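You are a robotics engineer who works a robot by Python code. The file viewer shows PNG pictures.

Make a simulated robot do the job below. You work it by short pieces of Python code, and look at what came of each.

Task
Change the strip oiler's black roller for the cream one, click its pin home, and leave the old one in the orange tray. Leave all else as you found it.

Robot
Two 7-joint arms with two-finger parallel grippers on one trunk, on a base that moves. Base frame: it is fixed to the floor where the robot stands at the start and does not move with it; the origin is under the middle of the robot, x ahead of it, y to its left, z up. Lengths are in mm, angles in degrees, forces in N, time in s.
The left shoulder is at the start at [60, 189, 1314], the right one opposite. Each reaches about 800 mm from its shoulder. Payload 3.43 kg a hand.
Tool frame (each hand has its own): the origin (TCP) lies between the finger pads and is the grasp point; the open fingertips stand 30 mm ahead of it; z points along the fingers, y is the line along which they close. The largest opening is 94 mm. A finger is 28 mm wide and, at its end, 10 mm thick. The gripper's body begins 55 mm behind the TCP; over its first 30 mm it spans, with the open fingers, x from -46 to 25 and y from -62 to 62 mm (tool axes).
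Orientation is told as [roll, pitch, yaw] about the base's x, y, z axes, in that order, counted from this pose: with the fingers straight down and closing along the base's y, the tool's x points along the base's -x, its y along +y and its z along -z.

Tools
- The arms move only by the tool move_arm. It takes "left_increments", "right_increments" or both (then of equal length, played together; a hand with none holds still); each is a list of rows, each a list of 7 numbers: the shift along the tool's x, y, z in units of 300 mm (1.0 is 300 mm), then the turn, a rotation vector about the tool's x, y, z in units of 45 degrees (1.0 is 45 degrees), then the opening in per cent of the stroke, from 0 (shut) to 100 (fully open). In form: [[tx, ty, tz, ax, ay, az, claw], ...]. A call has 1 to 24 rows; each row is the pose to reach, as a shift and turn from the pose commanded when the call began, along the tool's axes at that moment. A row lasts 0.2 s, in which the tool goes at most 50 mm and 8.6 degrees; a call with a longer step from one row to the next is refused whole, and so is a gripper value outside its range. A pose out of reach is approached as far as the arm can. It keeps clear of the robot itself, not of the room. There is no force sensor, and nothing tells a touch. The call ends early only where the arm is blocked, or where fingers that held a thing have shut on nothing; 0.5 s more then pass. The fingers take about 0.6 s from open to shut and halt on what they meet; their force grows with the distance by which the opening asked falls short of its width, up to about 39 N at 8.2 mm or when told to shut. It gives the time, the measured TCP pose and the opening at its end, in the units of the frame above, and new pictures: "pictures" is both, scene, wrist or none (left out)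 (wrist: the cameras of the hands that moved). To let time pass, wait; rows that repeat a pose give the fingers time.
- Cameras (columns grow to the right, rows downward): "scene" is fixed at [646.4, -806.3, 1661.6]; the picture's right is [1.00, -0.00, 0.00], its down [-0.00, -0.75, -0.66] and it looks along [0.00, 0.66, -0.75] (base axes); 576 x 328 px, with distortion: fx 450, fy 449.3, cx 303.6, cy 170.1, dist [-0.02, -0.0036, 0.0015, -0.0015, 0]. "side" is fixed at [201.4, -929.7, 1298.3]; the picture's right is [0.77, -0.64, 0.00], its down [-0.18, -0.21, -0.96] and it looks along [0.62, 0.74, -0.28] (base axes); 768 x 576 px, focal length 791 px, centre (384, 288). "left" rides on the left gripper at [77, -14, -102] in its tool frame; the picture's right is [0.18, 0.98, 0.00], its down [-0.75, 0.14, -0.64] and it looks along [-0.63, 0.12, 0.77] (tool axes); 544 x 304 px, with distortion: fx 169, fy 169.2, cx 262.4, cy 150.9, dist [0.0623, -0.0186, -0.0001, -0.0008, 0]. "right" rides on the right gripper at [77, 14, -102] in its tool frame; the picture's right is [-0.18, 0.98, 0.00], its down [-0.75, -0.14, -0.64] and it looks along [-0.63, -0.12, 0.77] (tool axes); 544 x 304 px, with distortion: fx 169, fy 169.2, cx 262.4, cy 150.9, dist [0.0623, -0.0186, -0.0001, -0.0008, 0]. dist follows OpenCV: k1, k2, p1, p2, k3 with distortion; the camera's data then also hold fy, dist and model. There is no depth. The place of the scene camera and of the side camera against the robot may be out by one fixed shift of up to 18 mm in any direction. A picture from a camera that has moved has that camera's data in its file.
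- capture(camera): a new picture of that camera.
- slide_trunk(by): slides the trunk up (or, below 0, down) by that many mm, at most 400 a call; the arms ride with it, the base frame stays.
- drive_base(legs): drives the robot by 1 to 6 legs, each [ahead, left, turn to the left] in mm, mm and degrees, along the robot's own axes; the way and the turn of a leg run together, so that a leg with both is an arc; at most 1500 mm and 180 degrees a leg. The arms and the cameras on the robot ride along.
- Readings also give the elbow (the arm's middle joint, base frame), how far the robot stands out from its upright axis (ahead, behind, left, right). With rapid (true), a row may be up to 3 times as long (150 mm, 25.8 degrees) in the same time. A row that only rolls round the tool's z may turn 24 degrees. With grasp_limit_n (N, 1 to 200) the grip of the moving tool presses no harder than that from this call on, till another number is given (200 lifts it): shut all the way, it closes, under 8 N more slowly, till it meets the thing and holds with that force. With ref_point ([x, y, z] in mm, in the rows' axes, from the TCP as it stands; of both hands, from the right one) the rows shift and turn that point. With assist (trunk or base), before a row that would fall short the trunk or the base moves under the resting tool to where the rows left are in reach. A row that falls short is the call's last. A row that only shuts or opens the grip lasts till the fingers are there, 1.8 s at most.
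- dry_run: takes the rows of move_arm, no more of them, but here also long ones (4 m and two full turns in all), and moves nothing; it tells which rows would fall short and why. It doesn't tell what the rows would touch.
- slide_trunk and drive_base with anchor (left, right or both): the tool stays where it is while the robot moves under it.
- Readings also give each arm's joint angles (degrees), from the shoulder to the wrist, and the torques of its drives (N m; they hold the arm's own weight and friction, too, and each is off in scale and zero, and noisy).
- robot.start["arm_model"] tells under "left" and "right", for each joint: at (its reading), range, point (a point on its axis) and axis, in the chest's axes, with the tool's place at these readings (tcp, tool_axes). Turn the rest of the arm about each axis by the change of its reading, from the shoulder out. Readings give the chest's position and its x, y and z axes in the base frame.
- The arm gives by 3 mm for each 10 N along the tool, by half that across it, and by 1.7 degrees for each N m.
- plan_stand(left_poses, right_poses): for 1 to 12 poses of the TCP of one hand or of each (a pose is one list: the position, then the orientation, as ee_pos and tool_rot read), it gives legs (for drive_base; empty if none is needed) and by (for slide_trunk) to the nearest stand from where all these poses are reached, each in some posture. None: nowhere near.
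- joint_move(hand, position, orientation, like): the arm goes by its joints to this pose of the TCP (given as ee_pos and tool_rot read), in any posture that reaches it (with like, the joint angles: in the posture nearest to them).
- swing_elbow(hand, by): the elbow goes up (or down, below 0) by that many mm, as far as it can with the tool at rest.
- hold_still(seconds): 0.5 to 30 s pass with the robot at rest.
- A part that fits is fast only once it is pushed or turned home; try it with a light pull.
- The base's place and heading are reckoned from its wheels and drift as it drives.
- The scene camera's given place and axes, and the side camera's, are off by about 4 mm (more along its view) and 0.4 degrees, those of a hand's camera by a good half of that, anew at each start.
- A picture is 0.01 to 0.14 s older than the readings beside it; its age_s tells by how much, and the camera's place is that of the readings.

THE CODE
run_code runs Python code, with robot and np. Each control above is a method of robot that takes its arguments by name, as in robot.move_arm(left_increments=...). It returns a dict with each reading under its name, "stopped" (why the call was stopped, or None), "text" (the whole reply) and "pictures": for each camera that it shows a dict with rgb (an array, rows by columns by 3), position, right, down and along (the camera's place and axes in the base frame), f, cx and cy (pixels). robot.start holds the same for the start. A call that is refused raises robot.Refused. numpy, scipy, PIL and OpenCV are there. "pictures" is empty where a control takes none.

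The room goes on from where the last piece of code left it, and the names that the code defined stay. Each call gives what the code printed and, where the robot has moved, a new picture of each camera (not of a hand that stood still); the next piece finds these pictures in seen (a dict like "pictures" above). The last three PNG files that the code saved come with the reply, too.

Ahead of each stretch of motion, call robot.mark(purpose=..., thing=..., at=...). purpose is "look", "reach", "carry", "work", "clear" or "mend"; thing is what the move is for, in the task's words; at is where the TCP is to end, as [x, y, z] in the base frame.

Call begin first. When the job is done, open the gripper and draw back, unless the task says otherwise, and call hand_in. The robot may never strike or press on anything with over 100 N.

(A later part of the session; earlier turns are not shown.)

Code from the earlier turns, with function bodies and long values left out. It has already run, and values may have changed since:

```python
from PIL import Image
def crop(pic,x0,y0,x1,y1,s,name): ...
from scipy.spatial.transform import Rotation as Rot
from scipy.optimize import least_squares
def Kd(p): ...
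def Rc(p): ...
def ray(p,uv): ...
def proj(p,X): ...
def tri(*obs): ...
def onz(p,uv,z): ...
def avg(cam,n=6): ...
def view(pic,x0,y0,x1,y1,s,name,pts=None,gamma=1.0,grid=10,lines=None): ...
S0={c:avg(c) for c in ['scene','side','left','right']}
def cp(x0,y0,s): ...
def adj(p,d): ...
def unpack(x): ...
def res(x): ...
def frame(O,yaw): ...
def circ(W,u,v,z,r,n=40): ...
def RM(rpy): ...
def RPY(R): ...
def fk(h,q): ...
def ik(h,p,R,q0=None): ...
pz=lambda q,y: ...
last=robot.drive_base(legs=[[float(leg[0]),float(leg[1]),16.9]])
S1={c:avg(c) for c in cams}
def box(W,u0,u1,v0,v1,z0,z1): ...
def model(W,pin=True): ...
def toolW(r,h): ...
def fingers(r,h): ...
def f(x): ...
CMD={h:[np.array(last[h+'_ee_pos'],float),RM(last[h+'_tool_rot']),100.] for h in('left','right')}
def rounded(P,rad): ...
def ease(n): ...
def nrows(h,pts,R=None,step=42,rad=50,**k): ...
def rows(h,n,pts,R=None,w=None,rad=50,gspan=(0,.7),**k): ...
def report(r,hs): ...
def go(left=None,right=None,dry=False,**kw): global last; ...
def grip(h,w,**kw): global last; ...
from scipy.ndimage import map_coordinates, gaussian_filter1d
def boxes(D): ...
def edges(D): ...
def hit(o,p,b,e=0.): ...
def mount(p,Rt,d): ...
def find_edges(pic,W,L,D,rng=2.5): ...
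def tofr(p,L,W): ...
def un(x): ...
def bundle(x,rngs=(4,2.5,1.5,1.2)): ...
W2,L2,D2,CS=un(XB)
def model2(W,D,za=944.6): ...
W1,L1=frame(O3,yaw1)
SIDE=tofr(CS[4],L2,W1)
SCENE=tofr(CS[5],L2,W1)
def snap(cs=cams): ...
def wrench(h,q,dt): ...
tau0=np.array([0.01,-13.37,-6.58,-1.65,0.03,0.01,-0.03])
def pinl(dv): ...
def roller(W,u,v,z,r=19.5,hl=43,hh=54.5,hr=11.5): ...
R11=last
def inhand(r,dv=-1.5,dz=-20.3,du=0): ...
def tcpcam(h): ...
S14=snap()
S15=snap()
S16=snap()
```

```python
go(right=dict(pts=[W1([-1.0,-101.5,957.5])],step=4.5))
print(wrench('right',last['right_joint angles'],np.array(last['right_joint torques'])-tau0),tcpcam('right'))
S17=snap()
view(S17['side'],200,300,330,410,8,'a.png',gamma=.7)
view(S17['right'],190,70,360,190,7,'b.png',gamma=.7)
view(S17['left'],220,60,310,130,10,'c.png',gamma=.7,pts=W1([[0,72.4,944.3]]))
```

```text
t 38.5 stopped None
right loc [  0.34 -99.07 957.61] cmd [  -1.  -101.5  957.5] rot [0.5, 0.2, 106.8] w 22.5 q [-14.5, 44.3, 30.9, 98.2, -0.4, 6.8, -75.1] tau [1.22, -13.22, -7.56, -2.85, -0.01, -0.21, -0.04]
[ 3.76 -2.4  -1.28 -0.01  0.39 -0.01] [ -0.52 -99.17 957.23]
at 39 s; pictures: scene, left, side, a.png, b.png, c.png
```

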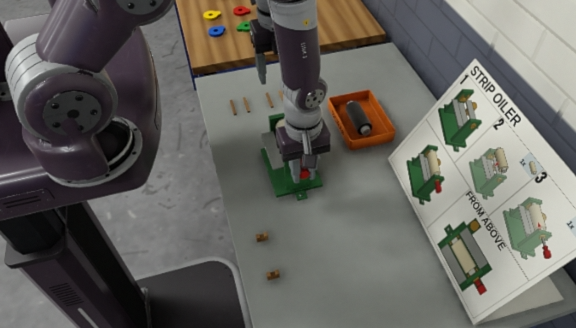

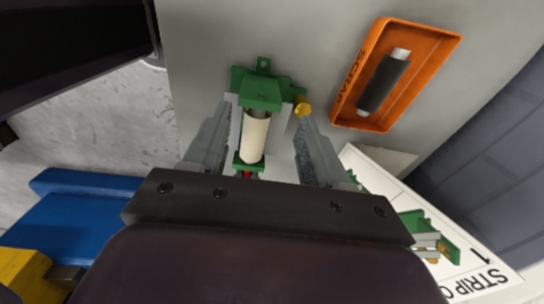

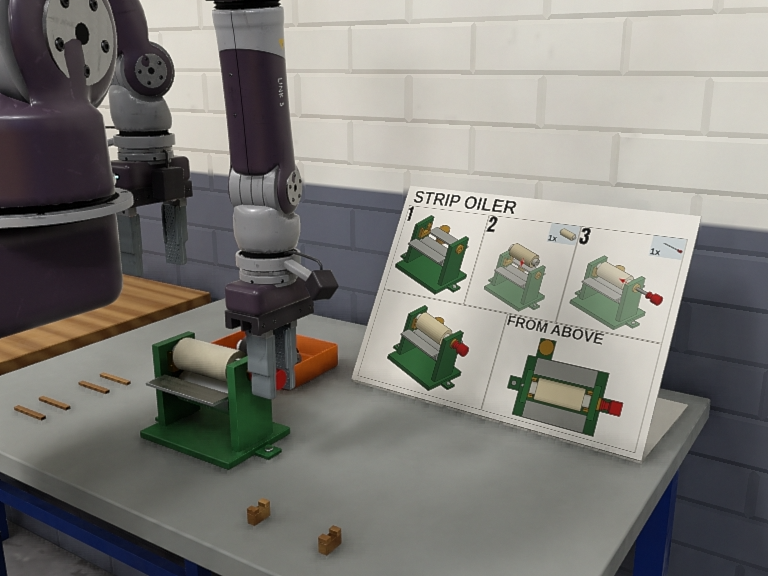

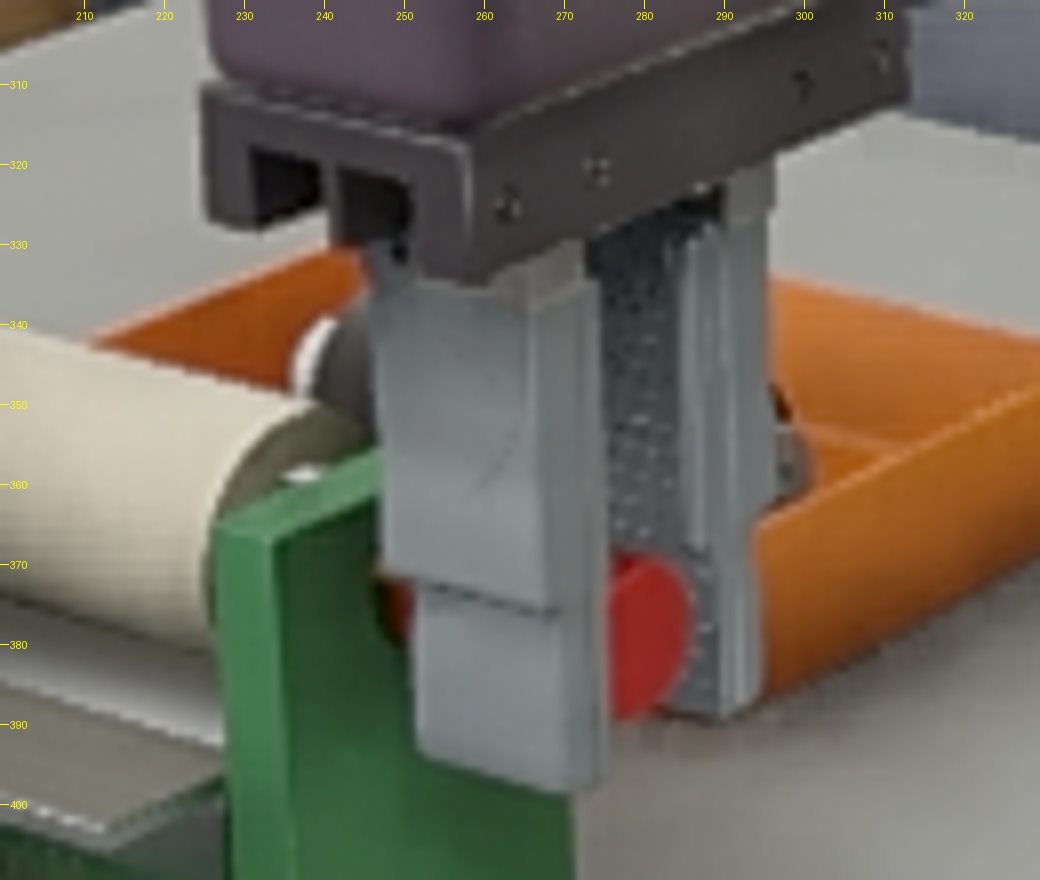

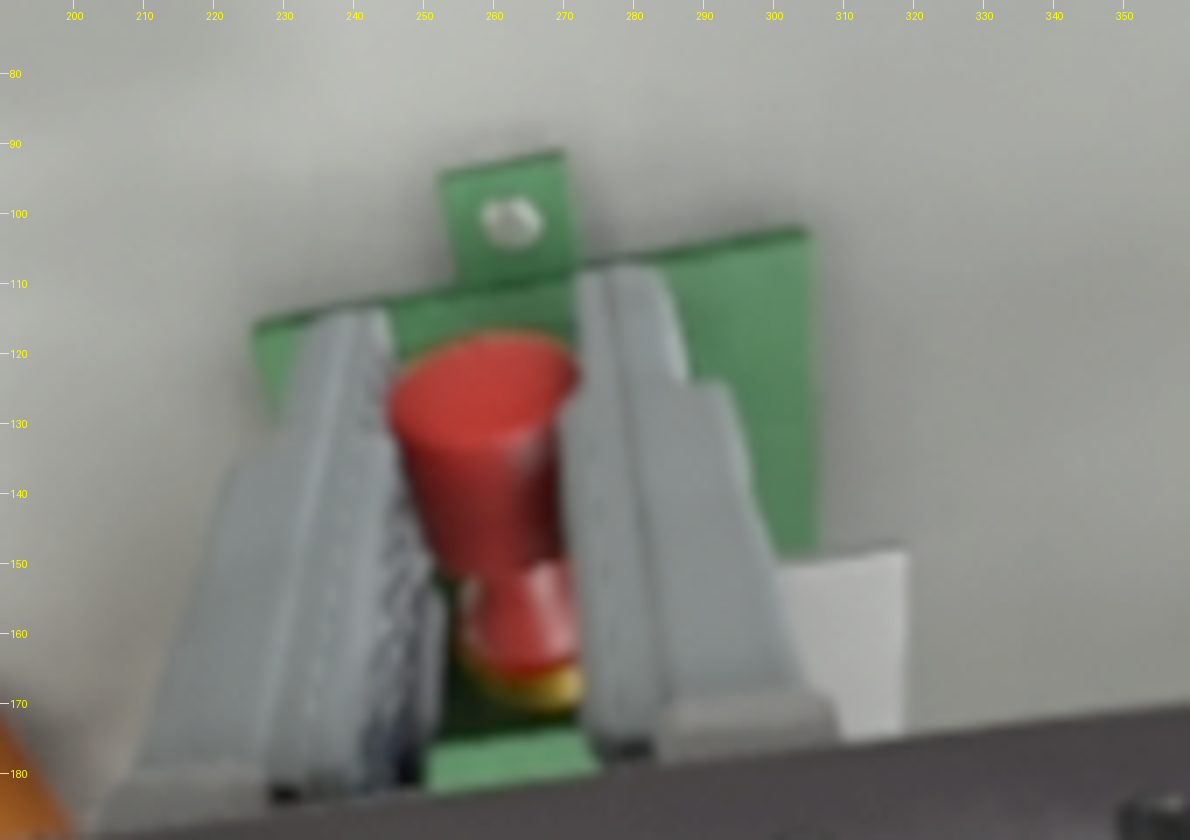

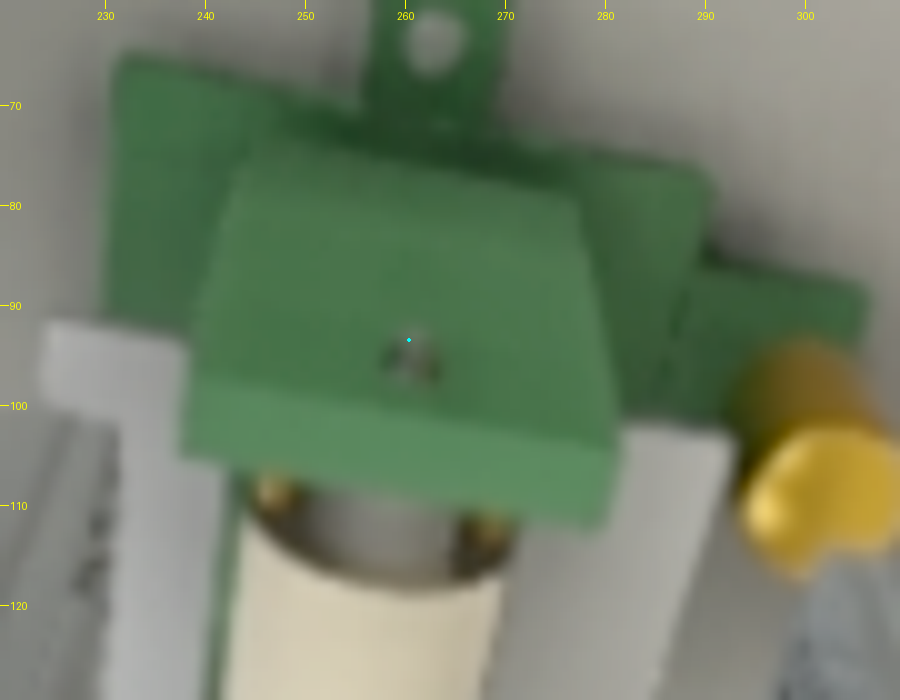

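```python
robot.mark(purpose='clear',thing="pin",at=W1([-15,-150,1070]).round().tolist())
grip('right',52)
go(right=dict(pts=[W1([-1,-102,1025]),W1([-15,-150,1070])],w=70,step=38,rad=30))
S18=snap()
view(S18['side'],130,310,350,480,6,'a.png',gamma=.7,lines=model2(W1,D2)[-3:-2])
view(S18['right'],210,60,330,170,8,'b.png',gamma=.7)
def redc(p):
    a=p['rgb'][360:392,248:290].astype(float);m=(a[...,0]>2.2*a[...,1])&(a[...,1]<1.5*a[...,2]+4)&(a[...,0]>70);y,x=np.nonzero(m);return m.sum(),x.mean().round(2),y.mean().round(2)
print(redc(S0['side']),redc(S1['side']),redc(S18['side']))
Image.fromarray(np.vstack([S1['side']['rgb'][355:395,235:295],S18['side']['rgb'][355:395,235:295]])).resize((720,960),Image.BICUBIC).save('c.png')
```

```text
t 39.5 stopped None
right loc [   0.13 -100.88  958.01] cmd [  -1.  -101.5  957.5] rot [0.5, 0.2, 106.8] w 52.4 q [-14.4, 44.4, 30.9, 98.1, -0.4, 7.0, -75.2] tau [0.09, -13.34, -6.62, -1.61, 0.0, 0.0, 0.02]
t 40.9 stopped None
right loc [ -14.35 -150.3  1070.71] cmd [ -15. -150. 1070.] rot [0.0, -0.1, 106.3] w 70.5 q [-6.3, 23.1, 27.7, 113.5, 0.3, 15.6, -83.6] tau [-0.14, -10.01, -7.22, -3.19, -0.03, 0.14, -0.01]
(np.int64(553), np.float64(21.06), np.float64(16.24)) (np.int64(576), np.float64(21.53), np.float64(16.19)) (np.int64(588), np.float64(21.87), np.float64(16.54))
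at 41 s; pictures: scene, right, side, a.png, b.png, c.png
```

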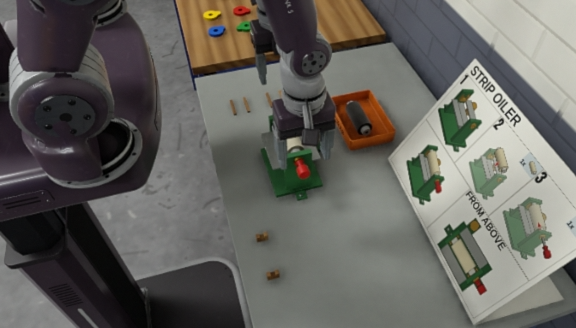

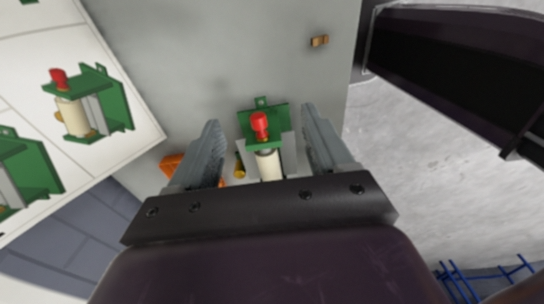

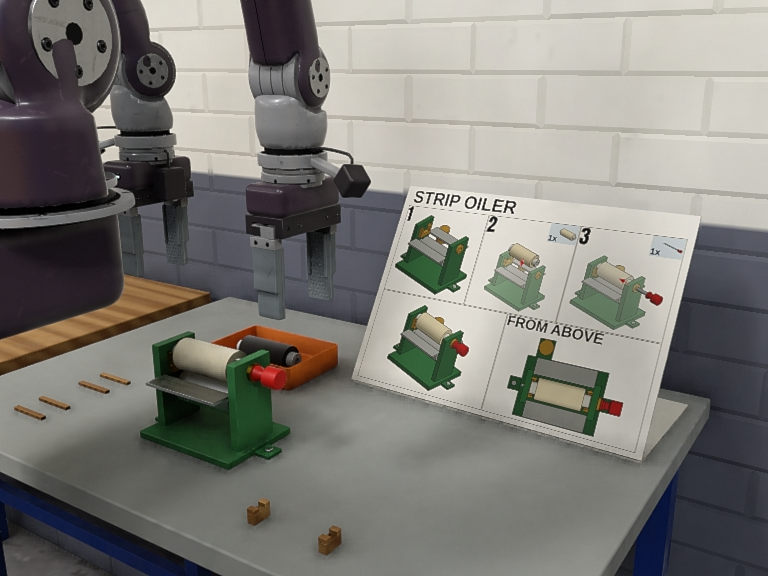

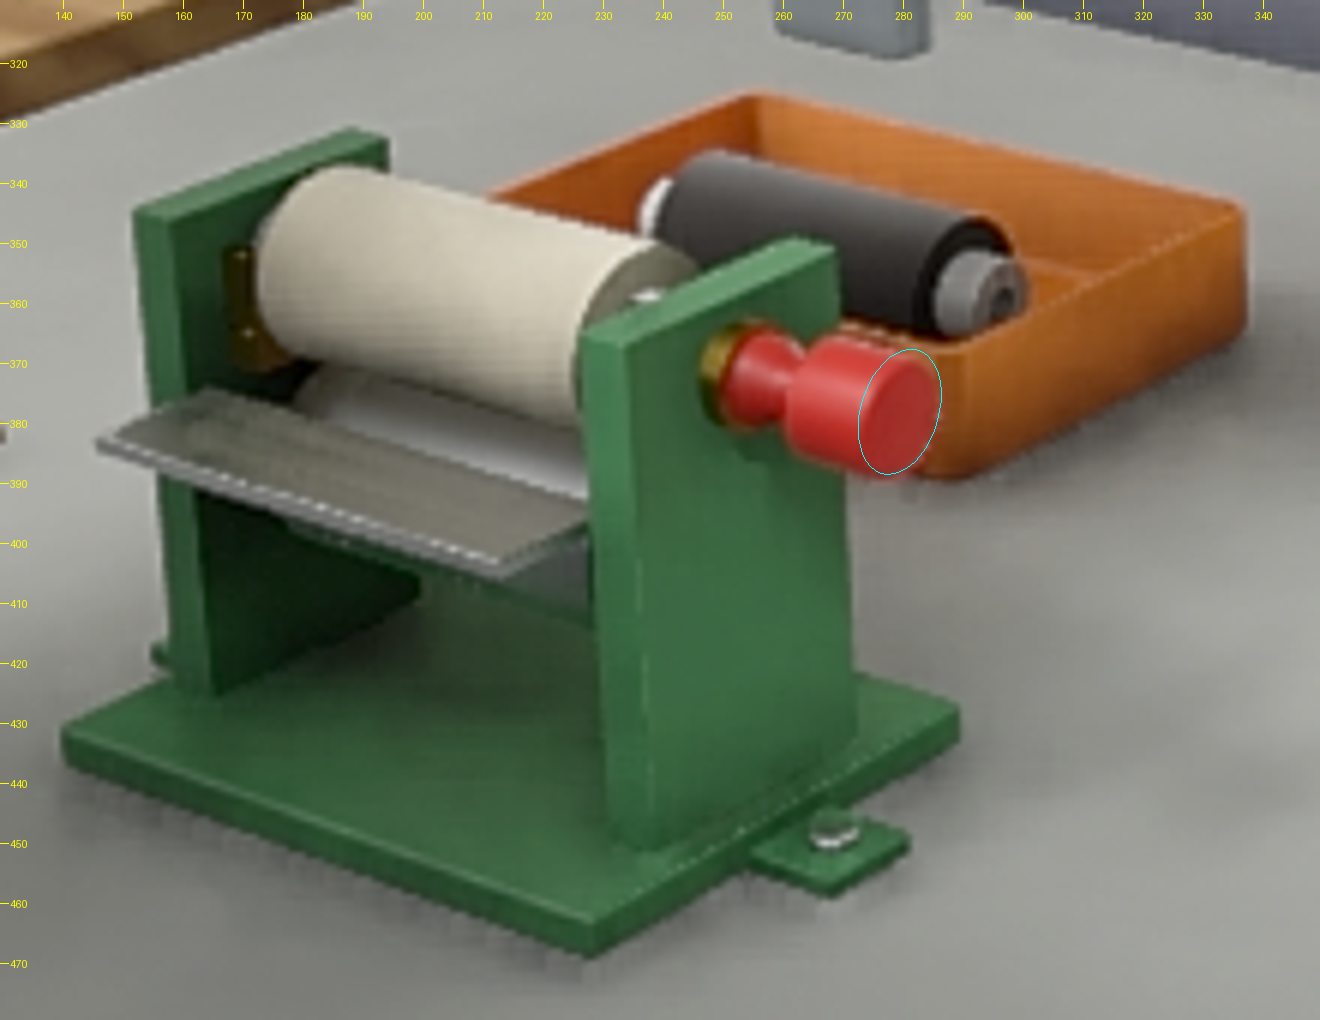

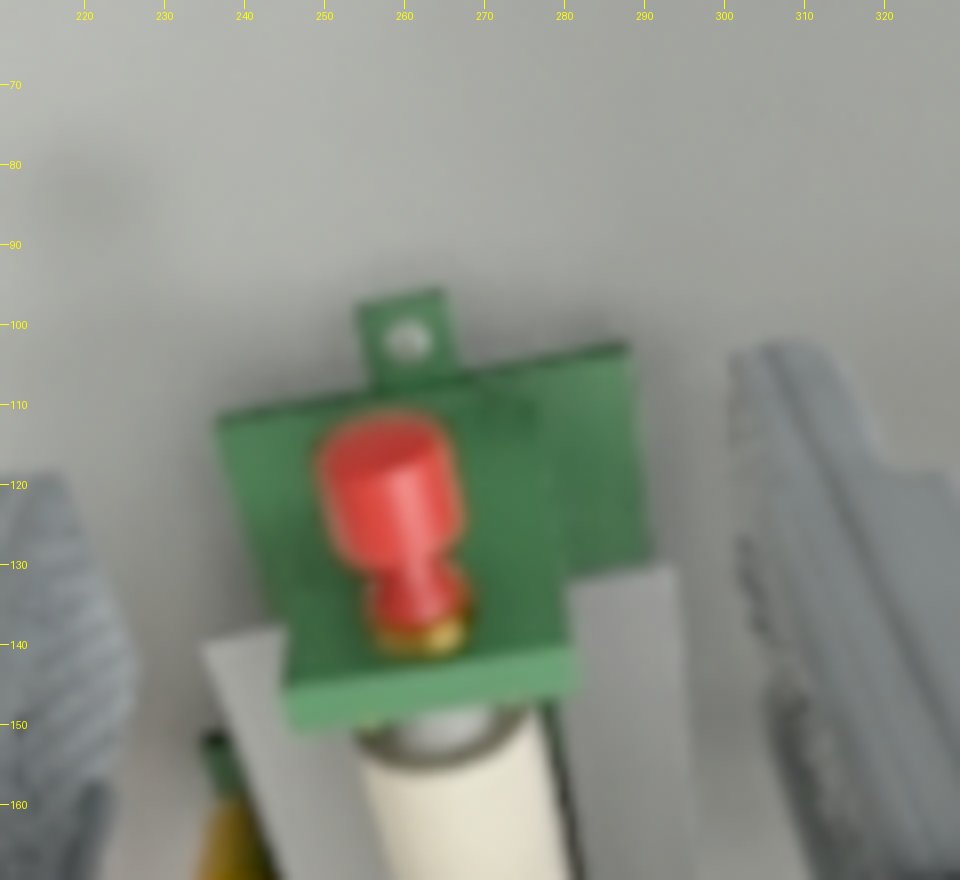

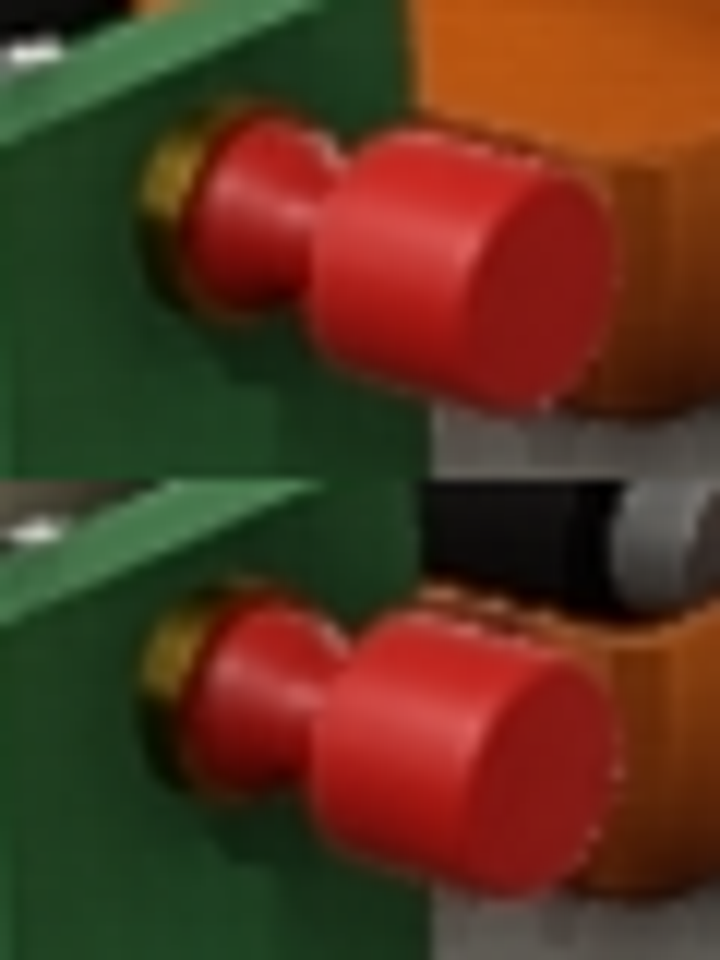

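```python
def shift(A,B,x0,y0,x1,y1):
    A=A.astype(float);B=B.astype(float);yy,xx=np.mgrid[y0:y1,x0:x1]
    def f(s):
        r=[]
        for k in range(3):
            b=map_coordinates(B[y0-5:y1+5,x0-5:x1+5,k],[yy-y0+5+s[1],xx-x0+5+s[0]],order=3).ravel();a=A[y0:y1,x0:x1,k].ravel()
            M=np.c_[b,np.ones_like(b)];r.append(a-M@np.linalg.lstsq(M,a,rcond=None)[0])
        return np.concatenate(r)
    return least_squares(f,[0.01,0.01],diff_step=1e-2).x
F=snap()
s1=shift(S1['side']['rgb'],F['side']['rgb'],250,370,288,391);s2=shift(S0['scene']['rgb'],F['scene']['rgb'],292,160,311,181)
print(s1,s2,'frame',shift(S1['side']['rgb'],F['side']['rgb'],215,445,285,472))
q=np.array([0,-100,944.4]);J=np.array([np.r_[proj(SIDE,W1(q+e))[0]-proj(SIDE,W1(q))[0],proj(SCENE,W1(q+e))[0]-proj(SCENE,W1(q))[0]] for e in np.eye(3)]).T
print('knob shift u,v,z mm',np.linalg.lstsq(J,np.r_[s1,s2],rcond=None)[0])
view(F['left'],220,60,310,130,10,'c.png',gamma=.7,pts=W1([[0,72.4,944.3]]))
```

```text
[0.26 0.28] [0.31 0.1 ] frame [0. 0.]
knob shift u,v,z mm [ 0.68  0.19 -0.64]
at 41 s; pictures: c.png
```

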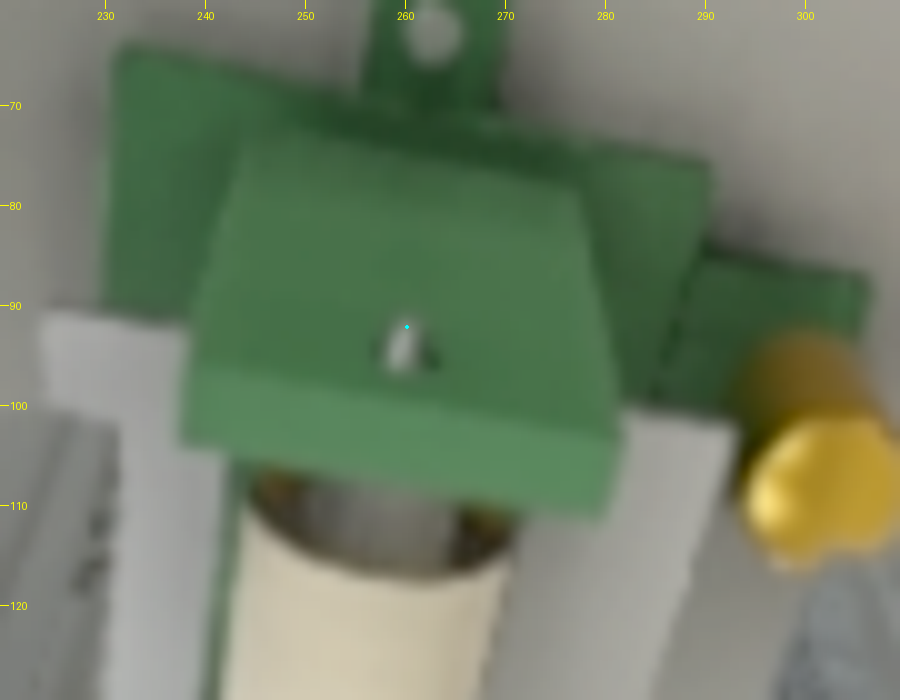

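Request:
hand_in()

```text
Handed in.
```

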